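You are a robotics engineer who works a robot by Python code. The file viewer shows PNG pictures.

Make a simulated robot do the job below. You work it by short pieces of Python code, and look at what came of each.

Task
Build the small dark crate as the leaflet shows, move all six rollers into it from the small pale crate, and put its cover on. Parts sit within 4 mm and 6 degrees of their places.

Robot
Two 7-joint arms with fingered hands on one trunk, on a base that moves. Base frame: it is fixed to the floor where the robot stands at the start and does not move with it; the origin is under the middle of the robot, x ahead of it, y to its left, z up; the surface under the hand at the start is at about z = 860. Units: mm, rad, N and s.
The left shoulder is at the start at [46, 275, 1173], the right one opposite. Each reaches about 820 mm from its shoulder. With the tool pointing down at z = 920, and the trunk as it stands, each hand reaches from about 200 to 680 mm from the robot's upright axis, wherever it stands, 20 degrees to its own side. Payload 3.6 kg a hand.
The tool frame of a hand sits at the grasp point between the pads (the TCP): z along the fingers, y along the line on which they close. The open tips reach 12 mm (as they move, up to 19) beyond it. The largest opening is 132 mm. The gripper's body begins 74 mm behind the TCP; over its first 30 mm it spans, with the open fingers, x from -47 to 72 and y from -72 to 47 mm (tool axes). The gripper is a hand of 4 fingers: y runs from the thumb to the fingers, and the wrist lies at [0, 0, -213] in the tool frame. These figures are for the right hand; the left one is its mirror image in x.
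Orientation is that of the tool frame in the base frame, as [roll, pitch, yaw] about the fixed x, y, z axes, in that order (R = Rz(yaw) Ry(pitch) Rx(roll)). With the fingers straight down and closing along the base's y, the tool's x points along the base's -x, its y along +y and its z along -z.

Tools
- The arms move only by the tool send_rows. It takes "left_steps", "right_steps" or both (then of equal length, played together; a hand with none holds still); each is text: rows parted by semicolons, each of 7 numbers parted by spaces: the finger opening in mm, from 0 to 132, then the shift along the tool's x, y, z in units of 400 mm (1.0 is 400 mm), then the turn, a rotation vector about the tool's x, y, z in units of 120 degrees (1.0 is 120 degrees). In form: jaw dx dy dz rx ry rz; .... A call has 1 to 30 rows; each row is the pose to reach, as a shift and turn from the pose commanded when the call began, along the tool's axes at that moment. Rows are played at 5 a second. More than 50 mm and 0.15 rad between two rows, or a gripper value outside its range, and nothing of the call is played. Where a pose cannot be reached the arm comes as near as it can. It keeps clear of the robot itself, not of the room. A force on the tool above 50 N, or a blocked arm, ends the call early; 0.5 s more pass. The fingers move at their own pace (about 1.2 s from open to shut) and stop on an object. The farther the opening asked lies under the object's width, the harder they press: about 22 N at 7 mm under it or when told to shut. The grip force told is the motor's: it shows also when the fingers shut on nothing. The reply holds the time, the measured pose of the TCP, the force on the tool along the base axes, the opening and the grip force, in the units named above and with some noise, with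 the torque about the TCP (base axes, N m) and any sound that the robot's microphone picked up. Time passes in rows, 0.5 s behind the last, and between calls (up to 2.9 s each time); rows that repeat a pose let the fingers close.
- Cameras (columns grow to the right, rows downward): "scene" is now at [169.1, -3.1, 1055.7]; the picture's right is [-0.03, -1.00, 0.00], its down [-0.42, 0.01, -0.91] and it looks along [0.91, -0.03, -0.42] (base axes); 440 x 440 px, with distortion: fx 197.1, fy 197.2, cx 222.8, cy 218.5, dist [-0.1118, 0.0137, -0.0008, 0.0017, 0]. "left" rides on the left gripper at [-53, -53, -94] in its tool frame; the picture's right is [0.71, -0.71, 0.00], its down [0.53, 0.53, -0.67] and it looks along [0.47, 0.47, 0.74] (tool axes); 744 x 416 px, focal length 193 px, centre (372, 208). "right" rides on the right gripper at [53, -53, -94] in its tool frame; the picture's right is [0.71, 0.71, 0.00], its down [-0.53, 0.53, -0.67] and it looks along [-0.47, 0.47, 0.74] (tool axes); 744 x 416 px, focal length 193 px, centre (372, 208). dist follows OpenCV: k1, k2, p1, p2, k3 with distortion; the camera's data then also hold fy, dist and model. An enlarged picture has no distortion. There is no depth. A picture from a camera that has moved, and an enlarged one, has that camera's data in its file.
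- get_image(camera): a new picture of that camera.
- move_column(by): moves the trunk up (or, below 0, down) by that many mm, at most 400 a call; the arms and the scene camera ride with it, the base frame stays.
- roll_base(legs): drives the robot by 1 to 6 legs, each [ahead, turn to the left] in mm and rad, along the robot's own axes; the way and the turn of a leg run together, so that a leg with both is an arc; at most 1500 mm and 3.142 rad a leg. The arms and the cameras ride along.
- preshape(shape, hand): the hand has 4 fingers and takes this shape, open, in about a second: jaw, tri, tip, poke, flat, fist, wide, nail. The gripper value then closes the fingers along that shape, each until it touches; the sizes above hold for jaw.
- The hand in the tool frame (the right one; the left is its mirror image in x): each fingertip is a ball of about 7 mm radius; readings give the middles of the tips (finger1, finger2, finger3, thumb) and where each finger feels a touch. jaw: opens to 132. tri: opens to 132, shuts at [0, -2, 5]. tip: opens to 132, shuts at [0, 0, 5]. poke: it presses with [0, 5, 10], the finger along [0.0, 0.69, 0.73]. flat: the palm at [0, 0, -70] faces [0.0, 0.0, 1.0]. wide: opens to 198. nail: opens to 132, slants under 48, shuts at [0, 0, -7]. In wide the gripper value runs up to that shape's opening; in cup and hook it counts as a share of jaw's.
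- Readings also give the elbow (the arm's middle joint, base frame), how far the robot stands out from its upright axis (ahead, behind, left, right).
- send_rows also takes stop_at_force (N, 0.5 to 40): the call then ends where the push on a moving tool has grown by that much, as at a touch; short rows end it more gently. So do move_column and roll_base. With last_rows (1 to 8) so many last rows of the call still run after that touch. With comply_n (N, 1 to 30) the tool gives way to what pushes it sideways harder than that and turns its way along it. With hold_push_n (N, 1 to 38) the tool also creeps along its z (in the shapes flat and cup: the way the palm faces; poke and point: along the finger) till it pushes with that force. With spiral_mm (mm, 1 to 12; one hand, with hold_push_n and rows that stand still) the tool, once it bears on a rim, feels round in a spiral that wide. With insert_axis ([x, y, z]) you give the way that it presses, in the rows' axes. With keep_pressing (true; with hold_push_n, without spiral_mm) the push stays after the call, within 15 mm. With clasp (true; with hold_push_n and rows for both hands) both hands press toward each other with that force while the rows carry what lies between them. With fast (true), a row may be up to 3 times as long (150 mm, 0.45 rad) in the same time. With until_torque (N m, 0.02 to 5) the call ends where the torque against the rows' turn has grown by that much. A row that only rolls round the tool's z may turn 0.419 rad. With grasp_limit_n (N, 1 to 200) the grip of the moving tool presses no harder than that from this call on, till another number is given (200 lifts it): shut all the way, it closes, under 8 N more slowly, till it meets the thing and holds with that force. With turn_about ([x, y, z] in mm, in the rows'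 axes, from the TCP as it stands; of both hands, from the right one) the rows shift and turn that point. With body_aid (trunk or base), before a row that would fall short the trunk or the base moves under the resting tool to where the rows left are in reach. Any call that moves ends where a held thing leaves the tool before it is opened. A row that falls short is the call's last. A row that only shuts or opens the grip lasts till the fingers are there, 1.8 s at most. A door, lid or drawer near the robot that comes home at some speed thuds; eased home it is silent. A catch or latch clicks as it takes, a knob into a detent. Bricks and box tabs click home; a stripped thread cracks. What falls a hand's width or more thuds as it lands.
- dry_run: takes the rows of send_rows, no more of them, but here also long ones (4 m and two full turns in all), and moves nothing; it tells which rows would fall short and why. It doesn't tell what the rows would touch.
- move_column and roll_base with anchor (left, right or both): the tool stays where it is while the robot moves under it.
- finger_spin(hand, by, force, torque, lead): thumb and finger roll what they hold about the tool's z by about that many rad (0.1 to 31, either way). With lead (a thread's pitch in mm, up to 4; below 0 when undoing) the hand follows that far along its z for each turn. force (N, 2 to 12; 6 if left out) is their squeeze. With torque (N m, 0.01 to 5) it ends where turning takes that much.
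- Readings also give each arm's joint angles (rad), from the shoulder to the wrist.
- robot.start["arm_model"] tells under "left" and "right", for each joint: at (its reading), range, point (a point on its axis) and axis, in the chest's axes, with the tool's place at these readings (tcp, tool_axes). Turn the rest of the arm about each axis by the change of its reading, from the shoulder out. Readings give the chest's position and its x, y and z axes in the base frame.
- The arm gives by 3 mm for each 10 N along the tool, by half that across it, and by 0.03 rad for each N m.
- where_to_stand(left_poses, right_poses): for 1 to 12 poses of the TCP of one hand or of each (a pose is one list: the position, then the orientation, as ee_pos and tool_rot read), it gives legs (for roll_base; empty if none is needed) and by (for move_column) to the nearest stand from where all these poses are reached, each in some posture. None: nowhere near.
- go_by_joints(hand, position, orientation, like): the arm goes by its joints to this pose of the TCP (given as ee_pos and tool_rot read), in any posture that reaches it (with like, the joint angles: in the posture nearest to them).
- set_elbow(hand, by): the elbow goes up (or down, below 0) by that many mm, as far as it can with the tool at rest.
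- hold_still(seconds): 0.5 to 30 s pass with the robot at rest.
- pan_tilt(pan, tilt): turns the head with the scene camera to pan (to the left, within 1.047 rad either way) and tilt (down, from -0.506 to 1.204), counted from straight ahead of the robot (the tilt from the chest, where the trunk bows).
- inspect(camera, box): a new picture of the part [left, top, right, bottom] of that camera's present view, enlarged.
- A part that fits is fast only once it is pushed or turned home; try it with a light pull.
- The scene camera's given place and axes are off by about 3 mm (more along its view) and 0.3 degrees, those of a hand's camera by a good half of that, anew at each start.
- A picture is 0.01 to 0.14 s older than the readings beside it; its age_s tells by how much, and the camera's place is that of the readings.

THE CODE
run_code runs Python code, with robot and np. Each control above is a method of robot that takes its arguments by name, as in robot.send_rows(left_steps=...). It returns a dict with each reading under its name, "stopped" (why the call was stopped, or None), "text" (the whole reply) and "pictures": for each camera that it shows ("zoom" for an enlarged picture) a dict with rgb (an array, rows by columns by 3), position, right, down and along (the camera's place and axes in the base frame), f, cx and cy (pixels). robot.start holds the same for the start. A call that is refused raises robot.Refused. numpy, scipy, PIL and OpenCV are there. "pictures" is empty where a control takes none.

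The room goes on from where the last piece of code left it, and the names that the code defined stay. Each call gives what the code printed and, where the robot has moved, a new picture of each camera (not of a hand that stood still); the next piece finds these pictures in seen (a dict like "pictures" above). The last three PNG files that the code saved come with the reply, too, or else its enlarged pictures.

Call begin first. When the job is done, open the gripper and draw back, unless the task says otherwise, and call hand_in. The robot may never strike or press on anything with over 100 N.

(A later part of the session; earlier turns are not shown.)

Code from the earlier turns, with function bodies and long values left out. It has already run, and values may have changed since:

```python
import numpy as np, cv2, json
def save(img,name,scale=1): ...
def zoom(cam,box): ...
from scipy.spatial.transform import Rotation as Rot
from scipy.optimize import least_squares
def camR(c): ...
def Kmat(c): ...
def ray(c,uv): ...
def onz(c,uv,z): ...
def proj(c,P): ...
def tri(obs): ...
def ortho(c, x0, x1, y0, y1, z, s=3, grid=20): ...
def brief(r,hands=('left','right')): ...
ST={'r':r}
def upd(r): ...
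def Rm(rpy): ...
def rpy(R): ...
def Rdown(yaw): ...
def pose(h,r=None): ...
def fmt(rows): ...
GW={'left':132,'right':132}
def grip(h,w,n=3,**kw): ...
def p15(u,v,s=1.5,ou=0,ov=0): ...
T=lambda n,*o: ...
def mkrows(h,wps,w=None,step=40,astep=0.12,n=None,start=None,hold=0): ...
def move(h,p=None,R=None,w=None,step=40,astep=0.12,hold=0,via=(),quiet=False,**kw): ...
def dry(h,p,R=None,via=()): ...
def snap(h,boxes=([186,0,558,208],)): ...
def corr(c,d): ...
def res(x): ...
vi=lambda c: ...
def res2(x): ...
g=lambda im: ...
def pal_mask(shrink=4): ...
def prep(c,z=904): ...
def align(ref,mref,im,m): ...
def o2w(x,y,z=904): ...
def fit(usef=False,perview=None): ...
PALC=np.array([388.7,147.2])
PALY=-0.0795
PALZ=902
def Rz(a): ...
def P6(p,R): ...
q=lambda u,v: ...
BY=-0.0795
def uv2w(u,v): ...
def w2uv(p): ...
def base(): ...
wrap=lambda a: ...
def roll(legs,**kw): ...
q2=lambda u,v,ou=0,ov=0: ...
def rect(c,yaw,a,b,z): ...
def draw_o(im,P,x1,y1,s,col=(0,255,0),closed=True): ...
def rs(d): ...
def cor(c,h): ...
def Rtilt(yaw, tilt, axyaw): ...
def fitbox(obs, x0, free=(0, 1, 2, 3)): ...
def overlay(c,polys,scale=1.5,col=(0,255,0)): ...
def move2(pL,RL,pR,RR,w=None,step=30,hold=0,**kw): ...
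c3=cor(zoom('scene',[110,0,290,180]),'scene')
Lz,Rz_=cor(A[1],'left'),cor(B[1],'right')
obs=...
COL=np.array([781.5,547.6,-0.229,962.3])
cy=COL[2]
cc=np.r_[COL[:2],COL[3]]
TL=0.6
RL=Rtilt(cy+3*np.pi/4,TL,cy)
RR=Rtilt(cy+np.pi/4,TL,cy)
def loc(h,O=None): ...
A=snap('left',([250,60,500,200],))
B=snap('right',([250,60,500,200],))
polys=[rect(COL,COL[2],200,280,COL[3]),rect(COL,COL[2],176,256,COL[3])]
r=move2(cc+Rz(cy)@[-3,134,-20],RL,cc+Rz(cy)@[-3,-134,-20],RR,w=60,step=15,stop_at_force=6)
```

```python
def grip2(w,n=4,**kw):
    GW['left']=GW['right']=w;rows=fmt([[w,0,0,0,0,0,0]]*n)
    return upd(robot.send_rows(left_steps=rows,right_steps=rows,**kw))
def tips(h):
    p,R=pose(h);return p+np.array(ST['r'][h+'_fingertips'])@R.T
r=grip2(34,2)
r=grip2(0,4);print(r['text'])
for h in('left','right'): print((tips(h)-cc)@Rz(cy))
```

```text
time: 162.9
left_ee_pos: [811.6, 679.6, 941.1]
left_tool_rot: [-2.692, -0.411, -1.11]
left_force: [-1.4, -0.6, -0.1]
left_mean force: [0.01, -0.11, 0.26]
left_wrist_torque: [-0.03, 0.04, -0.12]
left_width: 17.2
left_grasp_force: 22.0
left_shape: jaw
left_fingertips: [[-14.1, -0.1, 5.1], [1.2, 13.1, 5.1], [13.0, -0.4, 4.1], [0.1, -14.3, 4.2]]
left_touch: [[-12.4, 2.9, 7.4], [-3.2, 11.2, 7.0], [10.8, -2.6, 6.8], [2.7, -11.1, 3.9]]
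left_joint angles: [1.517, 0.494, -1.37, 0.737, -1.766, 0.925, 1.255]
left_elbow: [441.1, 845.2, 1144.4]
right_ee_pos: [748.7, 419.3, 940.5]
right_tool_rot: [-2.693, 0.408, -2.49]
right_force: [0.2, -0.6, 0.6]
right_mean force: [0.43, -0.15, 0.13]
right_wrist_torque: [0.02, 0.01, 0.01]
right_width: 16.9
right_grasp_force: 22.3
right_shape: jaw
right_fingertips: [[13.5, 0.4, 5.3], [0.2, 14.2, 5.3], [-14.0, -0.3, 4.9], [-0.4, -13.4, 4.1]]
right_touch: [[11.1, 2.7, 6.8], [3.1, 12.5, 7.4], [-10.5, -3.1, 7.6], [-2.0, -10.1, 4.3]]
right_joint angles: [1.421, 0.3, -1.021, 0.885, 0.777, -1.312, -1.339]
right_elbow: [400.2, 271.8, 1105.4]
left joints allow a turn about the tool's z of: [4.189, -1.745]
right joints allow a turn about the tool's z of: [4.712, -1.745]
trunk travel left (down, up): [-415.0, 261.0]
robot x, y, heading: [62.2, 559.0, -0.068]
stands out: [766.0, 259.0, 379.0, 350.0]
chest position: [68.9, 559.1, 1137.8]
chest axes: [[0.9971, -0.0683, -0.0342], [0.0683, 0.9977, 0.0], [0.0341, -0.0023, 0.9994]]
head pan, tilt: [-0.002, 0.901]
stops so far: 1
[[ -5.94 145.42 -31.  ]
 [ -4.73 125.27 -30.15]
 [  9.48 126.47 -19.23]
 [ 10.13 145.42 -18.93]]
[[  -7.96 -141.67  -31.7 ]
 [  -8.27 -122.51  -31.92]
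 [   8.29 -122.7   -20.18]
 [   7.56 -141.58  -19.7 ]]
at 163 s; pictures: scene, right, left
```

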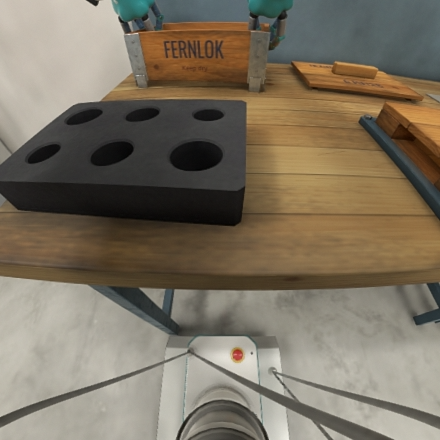

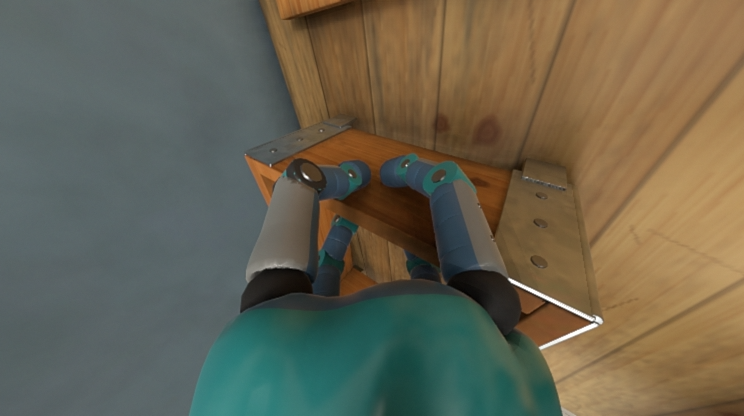

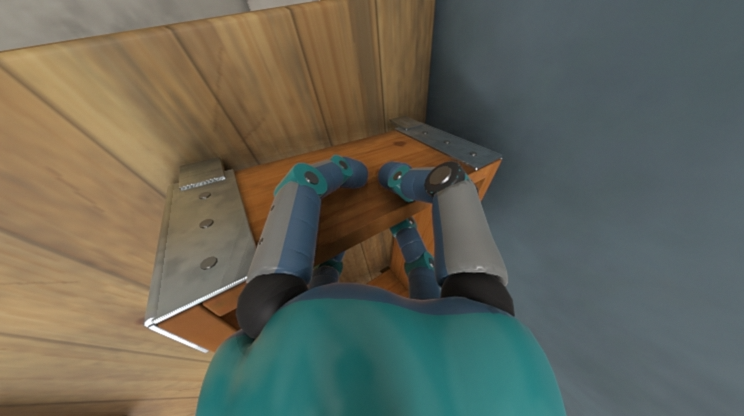

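```python
def rigid2(d,rv=(0,0,0),center=None,step=15,astep=0.05,hold=0,ease=True,quiet=False,**kw):
    d=np.array(d,float);rv=np.array(rv,float)
    P={h:pose(h) for h in('left','right')}
    c=(P['left'][0]+P['right'][0])/2 if center is None else np.array(center,float)
    n=max(1,int(np.ceil(max(np.linalg.norm(d)/step,np.linalg.norm(rv)/astep))))
    rows={}
    for h,(p0,R0) in P.items():
        rr=[]
        for i in range(1,n+1):
            t=i/n
            if ease and n>3: t=0.5*t+0.5*(1-np.cos(np.pi*t))/2
            Q=Rot.from_rotvec(rv*t).as_matrix();pi=c+d*t+Q@(p0-c)
            rr.append([GW[h],*(R0.T@(pi-p0)/400),*((R0.T@(rv*t))/np.radians(120))])
        rows[h]=rr+[rr[-1]]*hold
    r=upd(robot.send_rows(left_steps=fmt(rows['left']),right_steps=fmt(rows['right']),**kw))
    if not quiet: brief(r);print(' meanF',r.get('left_mean force'),r.get('right_mean force'))
    return r
r=rigid2([-3,0,25],step=6,hold=3)
```

```text
t=165.0 stop=None
 left: pos [808.7, 680.4, 967.2] rot [-2.694, -0.411, -1.11] F [0.1, -0.7, -3.5] T [-0.03, 0.04, -0.06] w 17.2 g 22.3
 right: pos [745.8, 420.2, 966.3] rot [-2.693, 0.408, -2.49] F [0.5, 0.0, -3.1] T [0.05, -0.02, 0.07] w 16.9 g 22.0
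 left joints allow a turn about the tool's z of: [4.189, -1.745] | right joints allow a turn about the tool's z of: [4.887, -1.745] | stops so far: 1
 meanF [-0.09, -1.1, -3.38] [0.14, 0.86, -3.24]
at 165 s; pictures: scene, right, left
```

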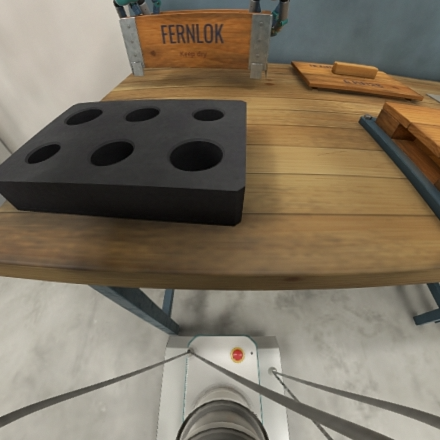

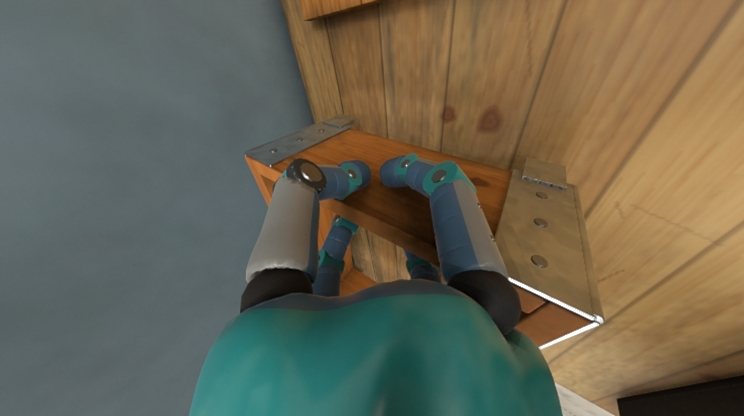

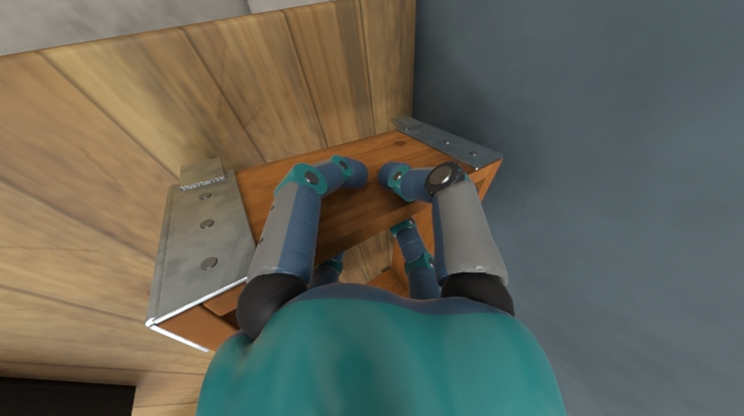

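```python
r=rigid2([-40,0,70],step=15)
b=base();mid=(pose('left')[0]+pose('right')[0])/2
tg=np.r_[b[:2],1050]+Rz(b[2])@[500,0,0]
r=rigid2(tg-mid,rv=(0,0,b[2]-cy),step=18,hold=2)
r=upd(robot.move_column(by=130));brief(r);print(r['chest position'])
```

```text
t=166.7 stop=None
 left: pos [766.6, 679.6, 1037.5] rot [-2.696, -0.414, -1.112] F [-0.1, -2.8, -3.2] T [-0.03, 0.0, -0.01] w 17.2 g 22.3
 right: pos [703.2, 419.6, 1037.9] rot [-2.692, 0.407, -2.49] F [0.2, 2.6, -3.3] T [0.04, 0.01, 0.08] w 16.9 g 22.8
 left joints allow a turn about the tool's z of: [4.363, -1.571] | right joints allow a turn about the tool's z of: [4.887, -1.92] | stops so far: 1
 meanF None None
t=169.6 stop=None
 left: pos [572.0, 658.6, 1048.5] rot [-2.693, -0.416, -0.95] F [-0.4, -2.8, -3.2] T [-0.08, -0.01, -0.04] w 16.6 g 22.4
 right: pos [552.3, 392.9, 1050.4] rot [-2.687, 0.411, -2.328] F [-0.1, 2.9, -5.0] T [-0.03, 0.05, 0.17] w 16.9 g 22.2
 left joints allow a turn about the tool's z of: [5.411, -0.698] | right joints allow a turn about the tool's z of: [4.189, -2.094] | stops so far: 1
 meanF [-0.04, -2.76, -2.93] [-0.59, 2.92, -3.78]
t=171.8 stop=None
 left: pos [573.1, 656.9, 1177.1] rot [-2.694, -0.411, -0.952] F [0.5, -0.7, -3.7] T [0.0, -0.01, -0.11] w 16.6 g 21.5
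 right: pos [553.2, 392.0, 1177.4] rot [-2.689, 0.407, -2.33] F [0.0, -0.3, -3.5] T [0.04, 0.02, 0.09] w 16.9 g 21.6
 stops so far: 1
[64.9, 559.7, 1266.1]
at 172 s; pictures: scene, right, left
```

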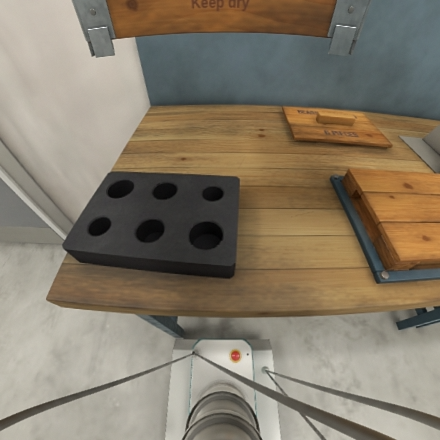

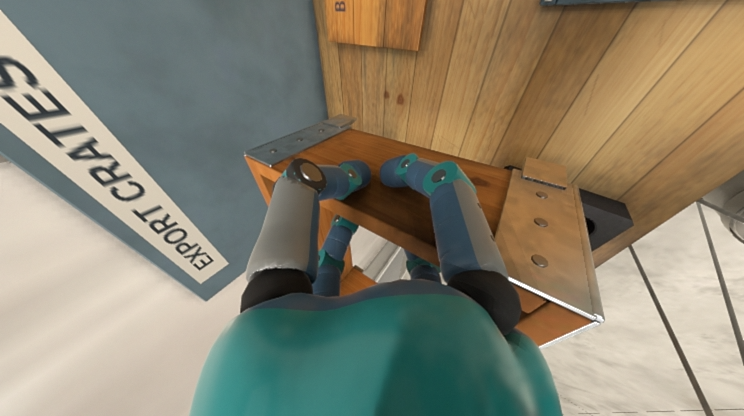

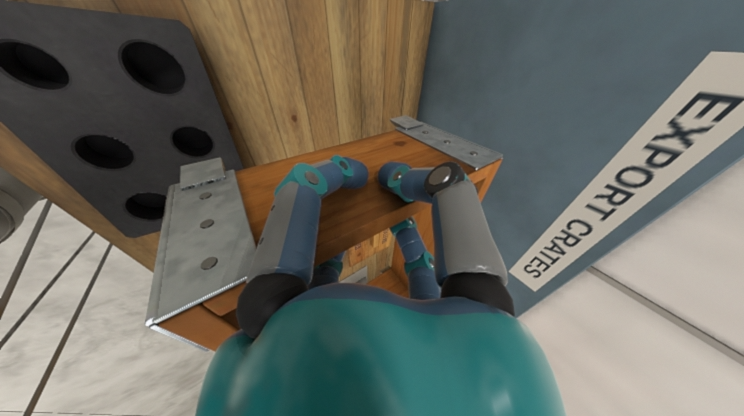

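```python
roll([[-220,0]])
roll([[0,wrap(BY-np.pi/2-base()[2])]])
brief(ST['r'])
```

```text
base [-159.5   573.     -0.07] uv [-204.5   558.52] None ['stops so far: 1']
base [-89.4  567.6   -1.73] uv [-134.19  558.71] None ['stops so far: 1']
t=179.1 stop=None
 left: pos [-40.4, 44.0, 1176.0] rot [-2.695, -0.412, -2.615] F [-3.3, -0.9, -5.0] T [0.05, -0.06, 0.04] w 16.6 g 21.5
 right: pos [-305.2, 89.7, 1177.4] rot [-2.692, 0.407, 2.29] F [-3.4, 0.8, -4.0] T [0.02, -0.1, 0.15] w 16.0 g 22.3
 stops so far: 1
at 179 s; pictures: scene, right, left
```

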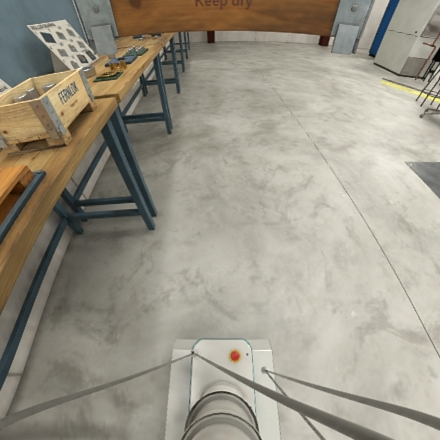

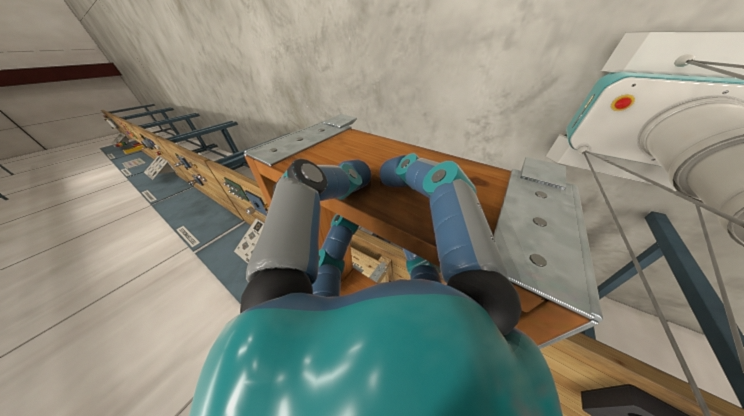

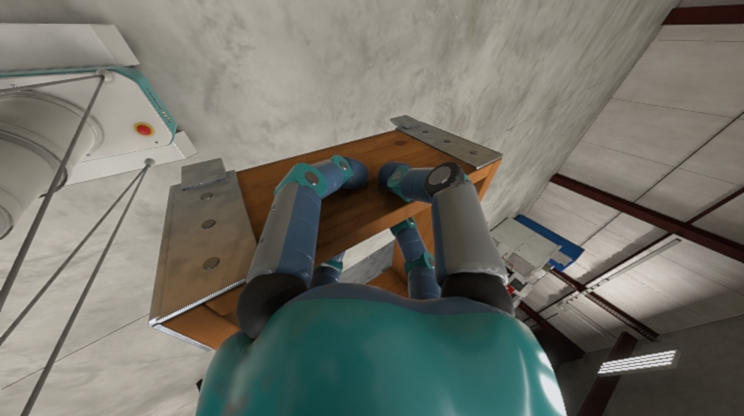

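```python
roll([[318,0]])
roll([[0,wrap(BY-base()[2])*0.98]])
brief(ST['r'])
```

```text
base [-142.    247.3    -1.74] uv [-161.19  235.24] None ['stops so far: 1']
base [-147.4  174.4   -0.1] uv [-160.78  162.14] None ['stops so far: 1']
t=186.9 stop=None
 left: pos [367.8, 245.6, 1179.3] rot [-2.692, -0.415, -0.998] F [-0.7, -0.3, -3.2] T [-0.01, 0.03, -0.03] w 16.7 g 21.7
 right: pos [334.6, -18.9, 1179.9] rot [-2.687, 0.413, -2.371] F [-0.3, -0.9, -3.1] T [0.06, 0.03, 0.07] w 16.1 g 22.2
 stops so far: 1
at 187 s; pictures: scene, right, left
```

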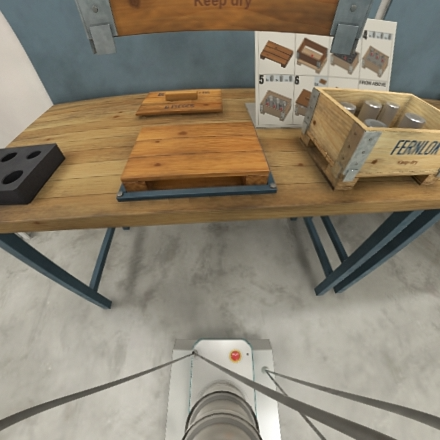

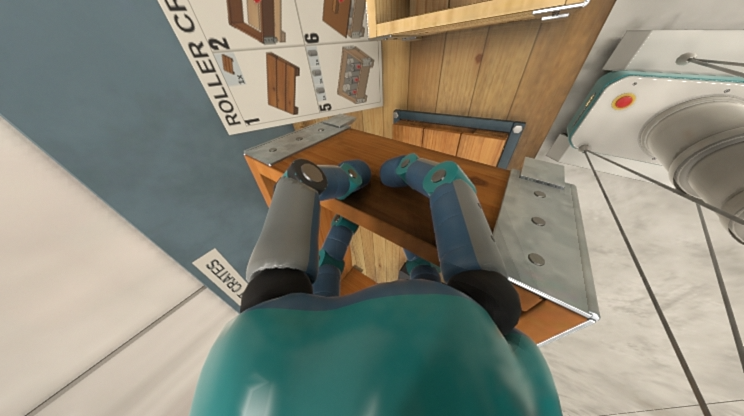

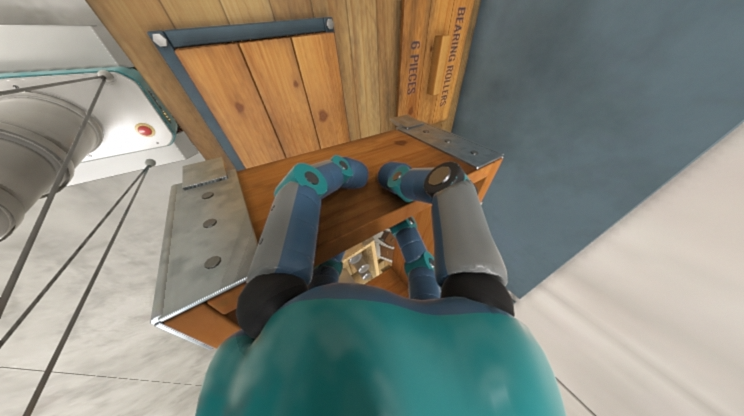

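```python
r=upd(robot.move_column(by=-70))
def held():
    l,r_=pose('left')[0],pose('right')[0];d=l-r_;return (l+r_)/2,np.arctan2(-d[0],d[1])
mid,yw=held();print(mid,yw)
tg=np.r_[PALC,1010]+Rz(PALY)@[-2,0,0]
r=rigid2([*(tg-mid)[:2],0],rv=(0,0,PALY-yw),step=15)
mid,yw=held()
r=rigid2(tg-mid,rv=(0,0,PALY-yw),step=12,hold=3)
print(held())
upd(robot.pan_tilt(pan=0.03,tilt=0.45))
A=snap('left',([130,90,530,330],));B=snap('right',([220,90,620,330],))
c3=cor(zoom('scene',[130,120,310,300]),'scene')
polys=[rect(PALC,PALY,200,280,PALZ)]
save(np.vstack([overlay(cor(A[1],'left'),polys),overlay(cor(B[1],'right'),polys)]),'a.png');save(overlay(c3,polys,2.5),'b.png')
```

```text
[ 353.55  114.4  1109.4 ] -0.1256542374702931
t=190.4 stop=None
 left: pos [396.0, 280.9, 1106.6] rot [-2.696, -0.414, -0.948] F [0.0, -1.9, -3.4] T [-0.01, 0.03, -0.15] w 16.6 g 22.0
 right: pos [377.7, 12.9, 1106.3] rot [-2.691, 0.413, -2.326] F [0.0, 1.5, -3.6] T [0.03, 0.01, 0.12] w 16.0 g 22.0
 left joints allow a turn about the tool's z of: [5.236, -1.222] | right joints allow a turn about the tool's z of: [4.363, -2.094] | stops so far: 1
 meanF None None
t=194.0 stop=None
 left: pos [398.4, 281.0, 1012.5] rot [-2.699, -0.415, -0.955] F [0.1, -0.3, -3.0] T [-0.05, -0.04, -0.08] w 16.3 g 22.1
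 right: pos [376.8, 13.3, 1010.7] rot [-2.693, 0.412, -2.333] F [-1.0, -0.4, -3.4] T [-0.03, 0.02, 0.09] w 16.0 g 22.4
 left joints allow a turn about the tool's z of: [5.76, -1.396] | right joints allow a turn about the tool's z of: [4.363, -2.269] | stops so far: 1
 meanF [0.43, -0.45, -3.4] [-0.21, 0.21, -3.33]
(array([ 387.6 ,  147.15, 1011.6 ]), np.float64(-0.08051291388375126))
at 196 s; pictures: scene, right, left, a.png, b.png
```

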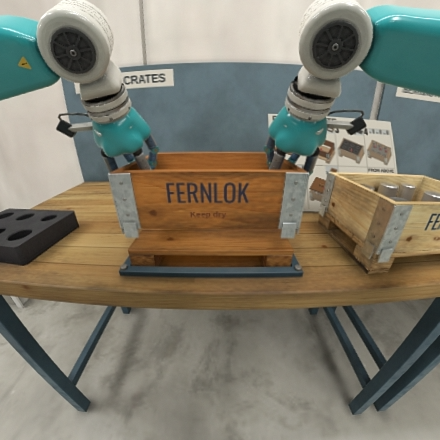

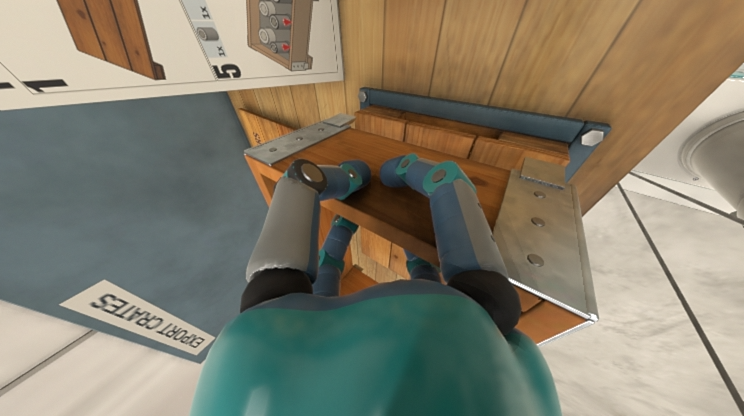

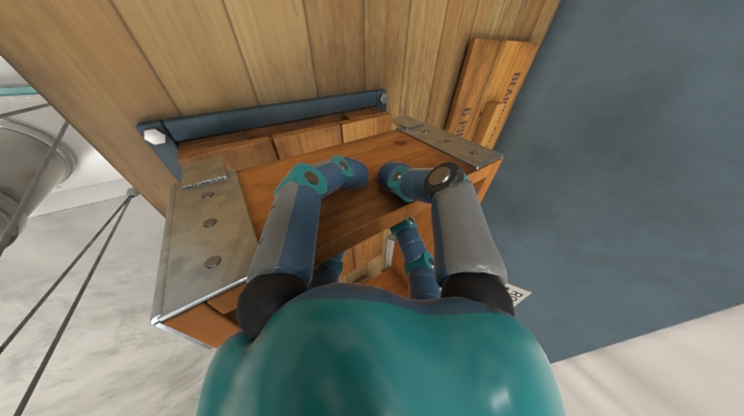

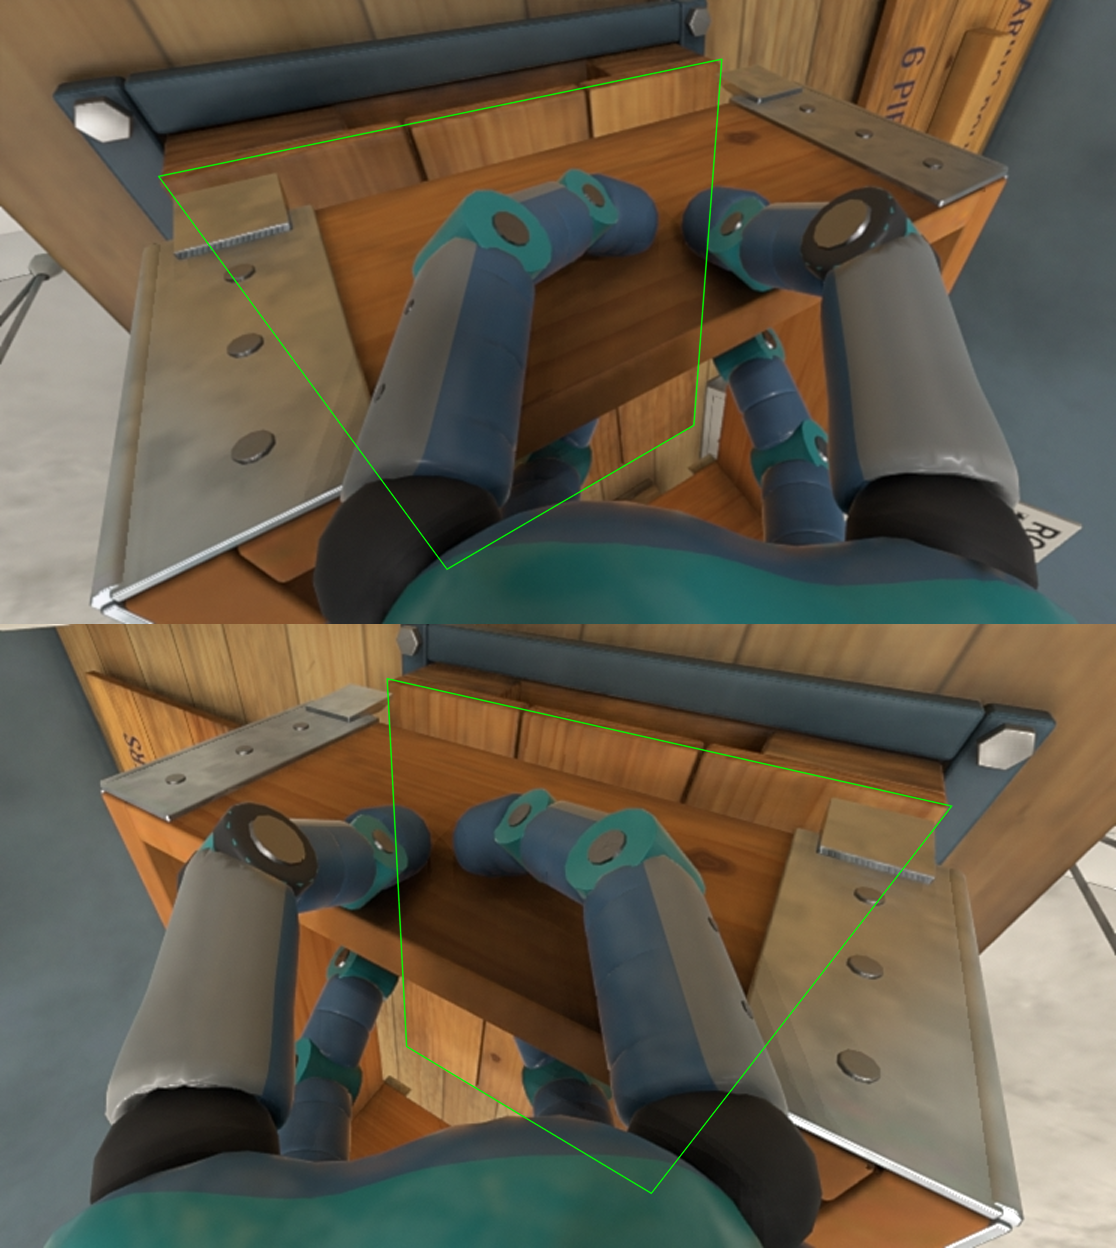

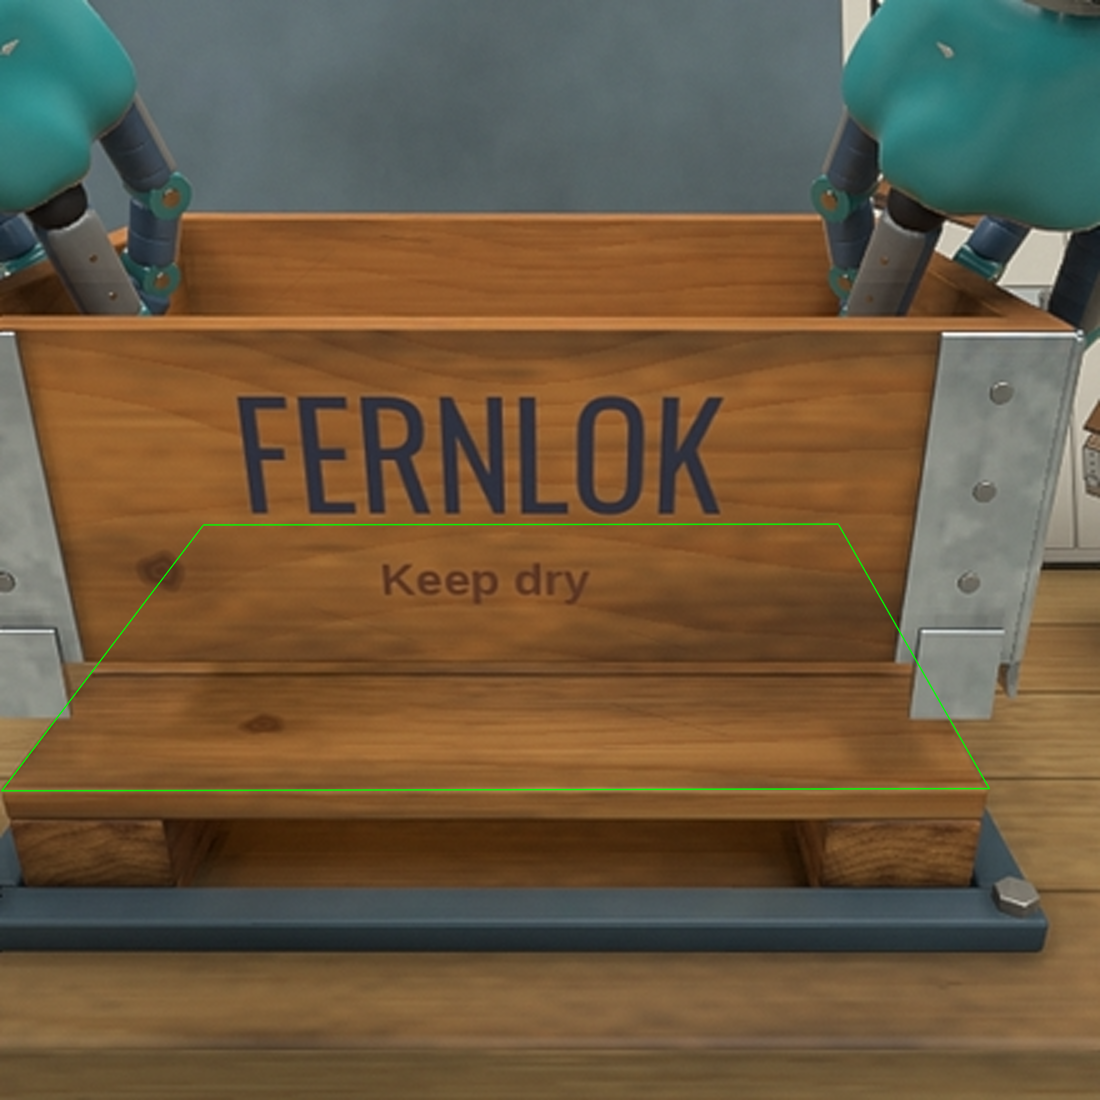

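```python
Lz,Rz_=cor(A[1],'left'),cor(B[1],'right')
r6=lambda u,v:p15(u,v,ov=624)
def fit6(pts,lines,x0,extra0,prior=None):
    def f(v):
        R=Rz(v[3])@Rot.from_rotvec([v[4],v[5],0]).as_matrix();e=v[6:];out=[]
        for c,l,uv in pts:
            o,d=ray(c,uv);out+=list(np.cross(v[:3]+R@np.array(l(e) if callable(l) else l,float)-o,d))
        for c,l,ax,uvs in lines:
            P=v[:3]+R@np.array(l(e) if callable(l) else l,float);a=R@np.array(ax,float)
            for uv in uvs:
                o,d=ray(c,uv);n=np.cross(a,d);out.append((P-o)@n/np.linalg.norm(n))
        return np.array(out)
    s=least_squares(f,np.r_[x0,extra0]);print('pos',s.x[:3],'yaw,rx,ry',s.x[3:6].round(4).tolist(),'extra',s.x[6:]);print(s.fun.round(1));return s.x
pts=[(Lz,(-88,128,0),p15(281,581)),(Lz,(-88,140,0),p15(239,552)),(Lz,(100,140,0),p15(1002,180)),(Rz_,(100,-140,0),r6(105,794)),(Rz_,(-88,-128,0),r6(833,1197)),(Rz_,(-88,-140,0),r6(877,1168)),(c3,(-100,-140,0),q(1076,331))]
lines=[(Lz,lambda e:(0,140,-e[0]),(1,0,0),[p15(316,209),p15(560,149),p15(715,108)]),(Rz_,lambda e:(0,-140,-e[0]),(1,0,0),[r6(795,829),r6(600,777),r6(385,724)]),
(c3,lambda e:(-100,0,-e[0]),(0,1,0),[q(85,662),q(890,662)]),(c3,(-100,0,0),(0,1,0),[q(30,331),q(930,331)]),(c3,(100,0,0),(0,1,0),[q(200,213),q(800,213)]),
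(Lz,lambda e:(-e[1],141.5,0),(0,0,1),[p15(343,488),p15(314,207)]),(Lz,lambda e:(e[1],141.5,0),(0,0,1),[p15(941,203),p15(735,105)]),
(Rz_,lambda e:(-e[1],-141.5,0),(0,0,1),[r6(789,1114),r6(795,829)]),(Rz_,lambda e:(e[1],-141.5,0),(0,0,1),[r6(168,818),r6(380,720)]),
(c3,lambda e:(-101.5,e[1]+40,0),(0,0,1),[q(16,334),q(81,660)]),(c3,lambda e:(-101.5,-e[1]-40,0),(0,0,1),[q(941,334),q(895,660)])]
X=fit6(pts,lines,[388,147,1032,PALY,0,0],[88,65])
R=Rz(X[3])@Rot.from_rotvec([X[4],X[5],0]).as_matrix()
print('bottom centre rel pallet',Rz(-PALY)@(X[:3]+R@[0,0,-X[6]-6]-np.r_[PALC,902]))
# pallet seen in the same pictures
fitbox([(Lz,(-100,140,0),p15(160,178)),(Lz,(100,140,0),p15(722,62)),(Lz,(33.4,140,0),p15(588,91)),(Lz,(-33.4,140,0),p15(408,127)),(Rz_,(-100,-140,0),r6(946,803)),(Rz_,(100,-140,0),r6(389,680)),(Rz_,(33.4,-140,0),r6(526,709)),(Rz_,(-33.4,-140,0),r6(703,746))],[*PALC,PALY,902])
```

```text
pos [ 388.88  146.83 1032.  ] yaw,rx,ry [-0.0792, 0.0024, -0.009] extra [88.1  68.94]
[-0.6 -0.6  1.3 -1.3 -0.5  1.5  0.3  1.1 -1.   0.2  0.7  1.3 -0.2 -1.  -1.4  0.7 -1.1 -1.7 -0.1 -0.5  0.6  0.5  1.   0.6  0.6  0.7 -0.6 -0.3 -0.3  0.2  0.5
 -0.4  0.1  3.7 -1.8  0.2  1.4 -5.3  2.5 -0.6 -1.2  0.7 -0.5 -1.7 -1.1]
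bottom centre rel pallet [ 1.05 -0.13 35.91]
fit [388.31 146.53] -0.0805 902.0 res [0.26 0.72 0.88 0.43 1.83 1.52 1.51 0.53]
at 196 s; pictures: none, as the robot has not moved
```

```python
r=rigid2(Rz(PALY)@[-1,0,-25],step=6,hold=2)
print(held())
A=snap('left',([130,90,530,330],));B=snap('right',([220,90,620,330],))
c3=zoom('scene',[105,200,165,260]);c4=zoom('scene',[255,200,315,260])
save(np.vstack([A[1]['rgb'],B[1]['rgb']]),'a.png',1.5);save(np.hstack([c3['rgb'],c4['rgb']]),'b.png',1.5)
```

```text
t=198.2 stop=None
 left: pos [397.1, 280.6, 986.3] rot [-2.7, -0.416, -0.954] F [-0.1, 0.0, -2.4] T [-0.05, 0.01, -0.01] w 16.3 g 22.1
 right: pos [376.8, 13.6, 986.6] rot [-2.691, 0.41, -2.333] F [0.1, -0.2, -3.1] T [-0.07, -0.01, 0.18] w 16.1 g 22.3
 left joints allow a turn about the tool's z of: [5.934, -1.396] | right joints allow a turn about the tool's z of: [4.189, -2.793] | stops so far: 1
 meanF [0.2, 0.53, -3.01] [-0.52, -1.0, -3.71]
(array([386.95, 147.1 , 986.45]), np.float64(-0.07588397009849064))
at 199 s; pictures: scene, right, left, a.png, b.png
```

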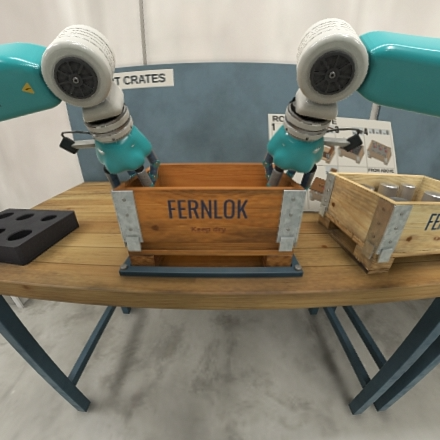

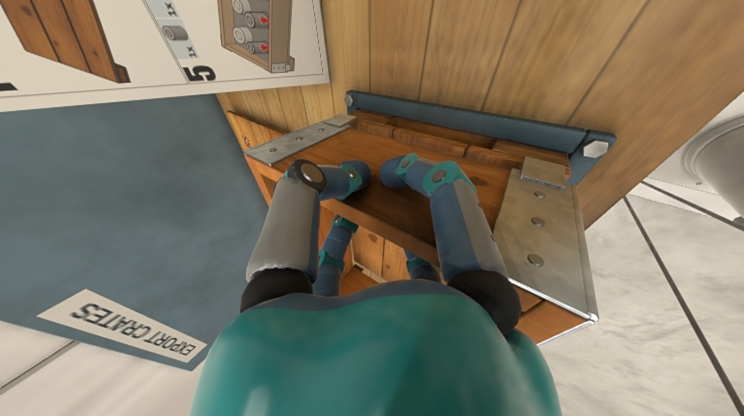

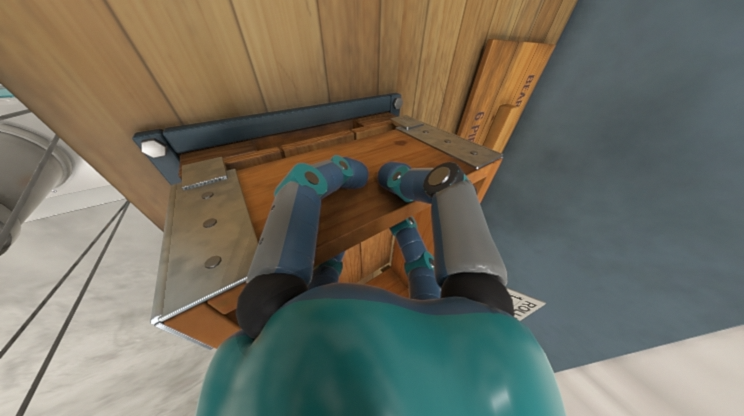

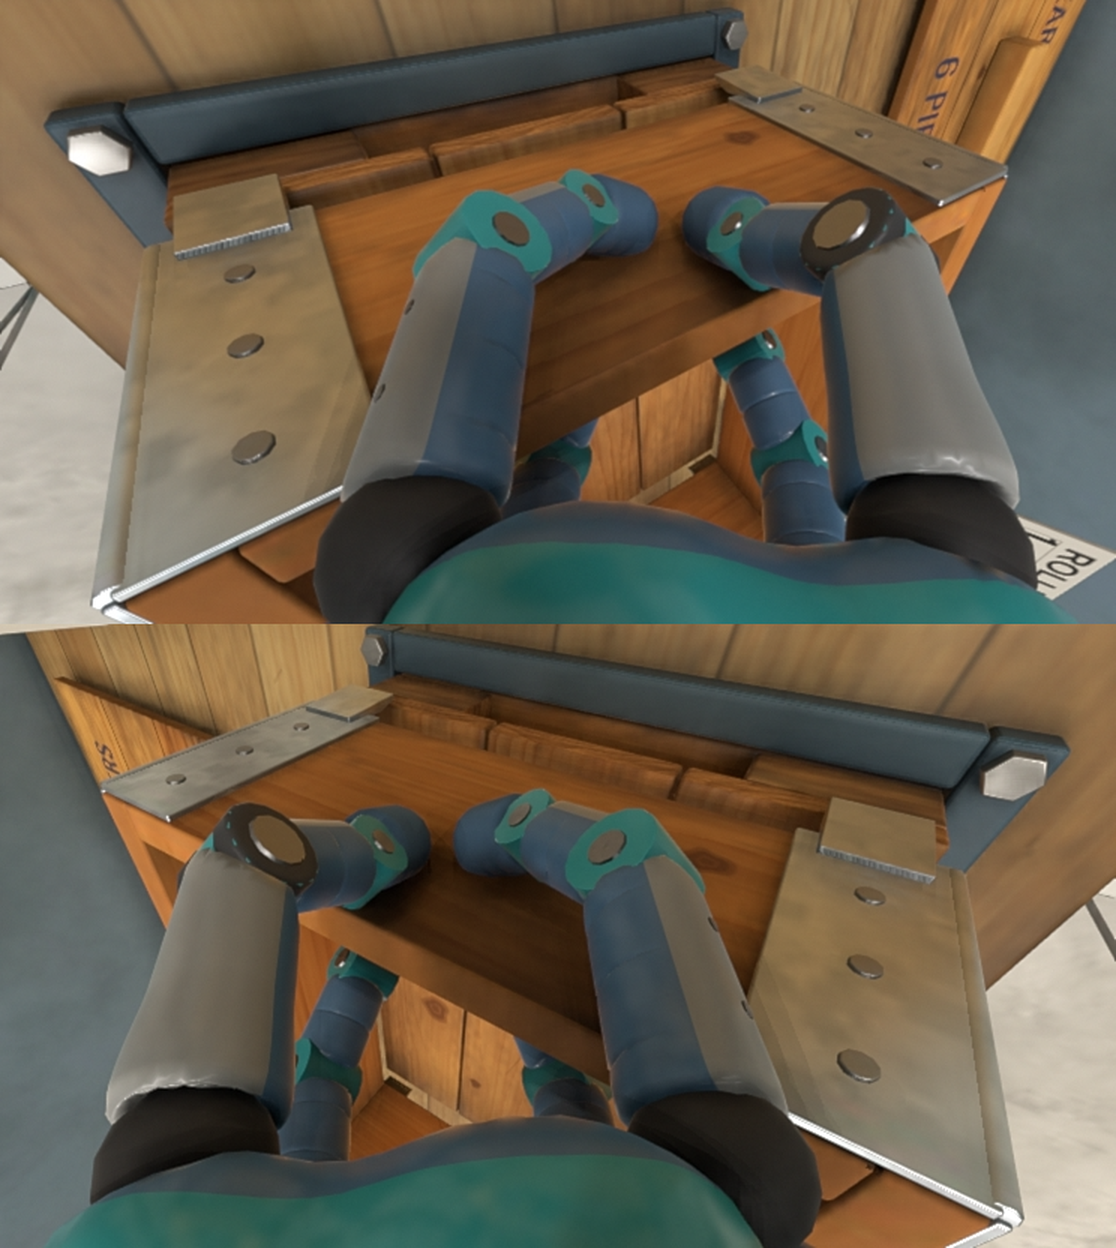

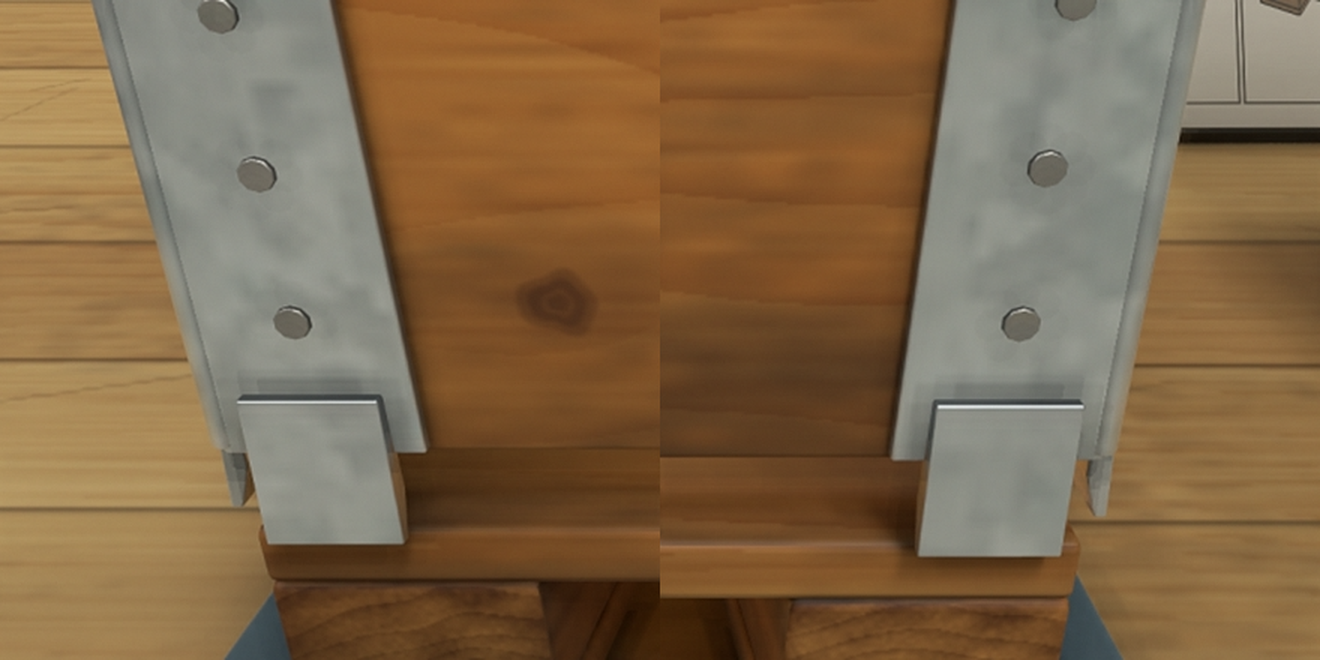

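```python
r=rigid2([0,0,-20],step=2,ease=False,stop_at_force=5)
print(held())
r=upd(robot.hold_still(seconds=0.6));print(r['left_mean force'],r['right_mean force'],held())
c3=zoom('scene',[105,215,165,275]);c4=zoom('scene',[255,215,315,275])
save(np.hstack([c3['rgb'],c4['rgb']]),'b.png',1.5)
```

```text
t=201.6 stop=stopped in row 9 (left hand): the force on the tool changed by as much as was asked; the commanded pose now lies on the row's line, as far along as the tool got
 left: pos [398.8, 280.8, 971.1] rot [-2.696, -0.414, -0.961] F [0.0, 1.3, -0.3] T [-0.11, -0.02, 0.01] w 16.2 g 21.8
 right: pos [374.6, 14.5, 971.7] rot [-2.694, 0.414, -2.335] F [-0.4, -1.0, -3.6] T [0.0, -0.02, 0.1] w 16.1 g 22.4
 left joints allow a turn about the tool's z of: [6.109, -1.396] | right joints allow a turn about the tool's z of: [4.014, -2.793] | stops so far: 1 | stopped in row 9 (left hand): the force on the tool changed by as much as was asked; the commanded pose now lies on the row's line, as far along as the tool got
 meanF None None
(array([386.7 , 147.65, 971.4 ]), np.float64(-0.09062602906634121))
[0.22, 0.85, -0.72] [-0.99, -0.04, -4.15] (array([386.7, 147.7, 971.5]), np.float64(-0.09065988720074508))
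at 202 s; pictures: scene, right, left, b.png
```

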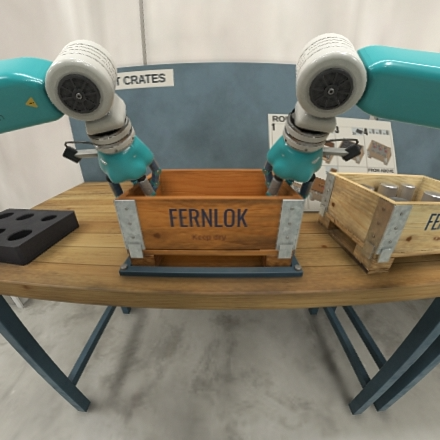

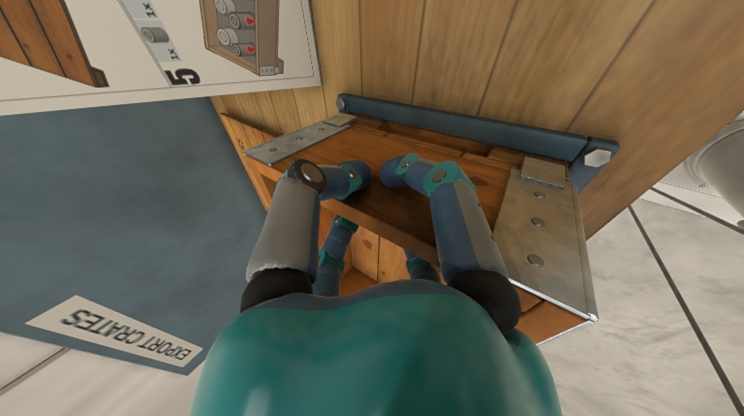

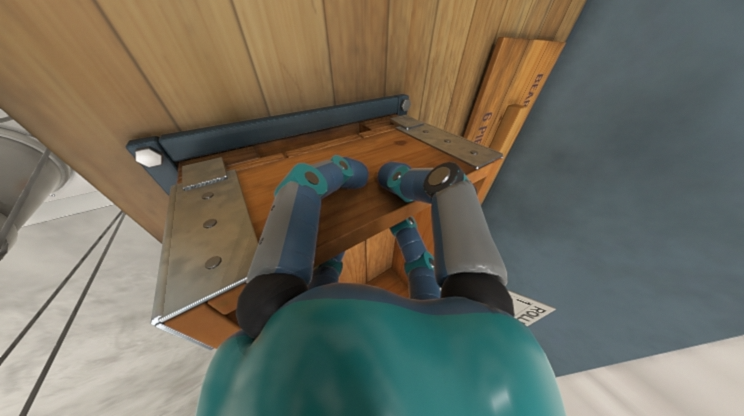

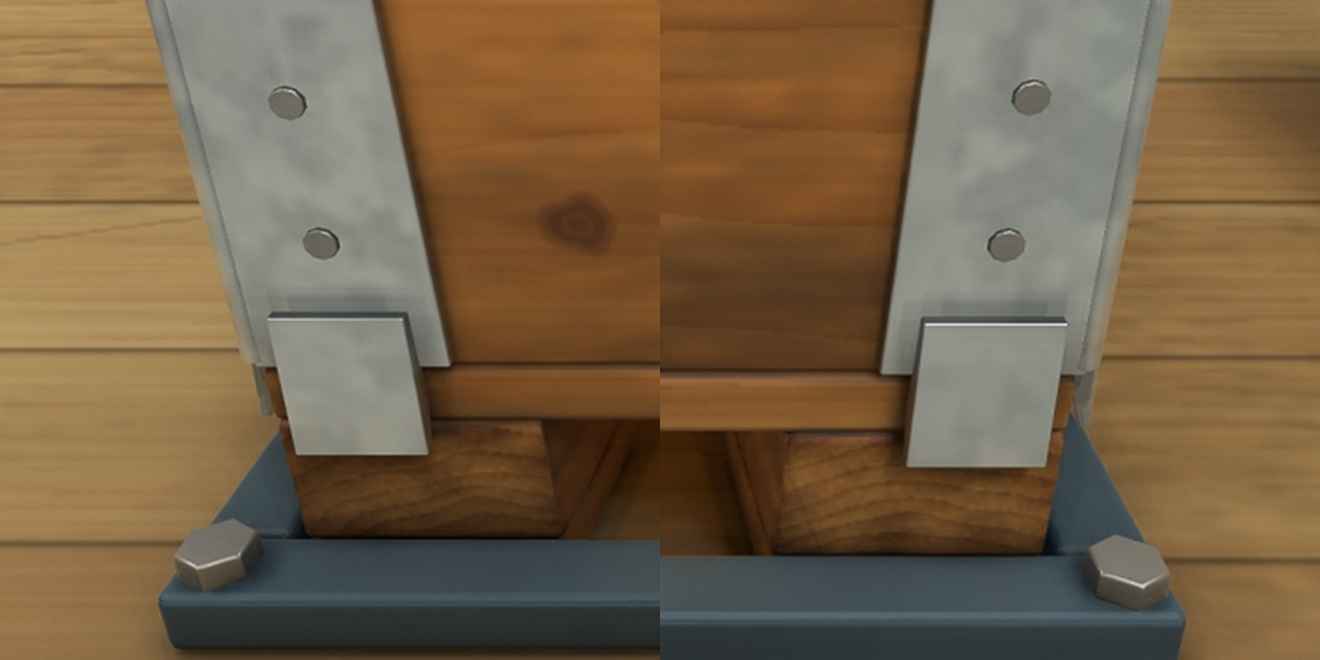

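```python
r=rigid2([0,0,-2],step=1,ease=False,hold=3)
grip2(30,2);r=grip2(56,3);brief(r)
r=rigid2([-5,0,70],step=12)
r=rigid2([0,0,50],step=25)
```

```text
t=203.7 stop=None
 left: pos [398.8, 280.8, 971.1] rot [-2.696, -0.418, -0.961] F [1.0, 0.3, 2.3] T [-0.08, 0.05, 0.06] w 16.3 g 21.9
 right: pos [374.6, 14.5, 971.6] rot [-2.692, 0.413, -2.333] F [0.8, -0.6, 2.0] T [-0.03, -0.03, 0.09] w 16.1 g 21.8
 left joints allow a turn about the tool's z of: [6.109, -1.396] | right joints allow a turn about the tool's z of: [4.014, -2.793] | stops so far: 1
 meanF [0.59, 0.49, 2.48] [-0.41, -0.38, 0.87]
t=206.7 stop=None
 left: pos [398.3, 280.4, 970.6] rot [-2.697, -0.415, -0.959] F [0.1, -0.4, 0.6] T [-0.01, 0.02, -0.01] w 56.0 g 0.1
 right: pos [374.5, 14.5, 971.6] rot [-2.689, 0.411, -2.339] F [0.0, -0.1, -0.2] T [0.0, -0.01, -0.04] w 55.9 g 0.1
 left joints allow a turn about the tool's z of: [6.109, -1.396] | right joints allow a turn about the tool's z of: [4.014, -2.793] | stops so far: 1
t=208.3 stop=None
 left: pos [392.0, 280.3, 1040.2] rot [-2.697, -0.415, -0.959] F [0.2, -0.4, 0.7] T [0.04, -0.03, 0.0] w 56.0 g 0.0
 right: pos [371.4, 11.7, 1038.3] rot [-2.689, 0.411, -2.339] F [-0.7, 0.3, -0.5] T [0.0, 0.01, 0.02] w 55.9 g 0.1
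 left joints allow a turn about the tool's z of: [5.411, -1.396] | right joints allow a turn about the tool's z of: [4.538, -2.269] | stops so far: 1
 meanF None None
t=209.1 stop=None
 left: pos [392.1, 280.0, 1090.7] rot [-2.697, -0.415, -0.959] F [0.0, 0.5, 0.5] T [-0.01, 0.01, -0.02] w 56.0 g 0.0
 right: pos [371.1, 14.0, 1088.8] rot [-2.689, 0.411, -2.339] F [-0.3, -0.2, 0.9] T [0.02, 0.01, 0.01] w 55.9 g 0.1
 left joints allow a turn about the tool's z of: [5.236, -1.222] | right joints allow a turn about the tool's z of: [4.363, -2.094] | stops so far: 1
 meanF None None
at 209 s; pictures: scene, right, left
```

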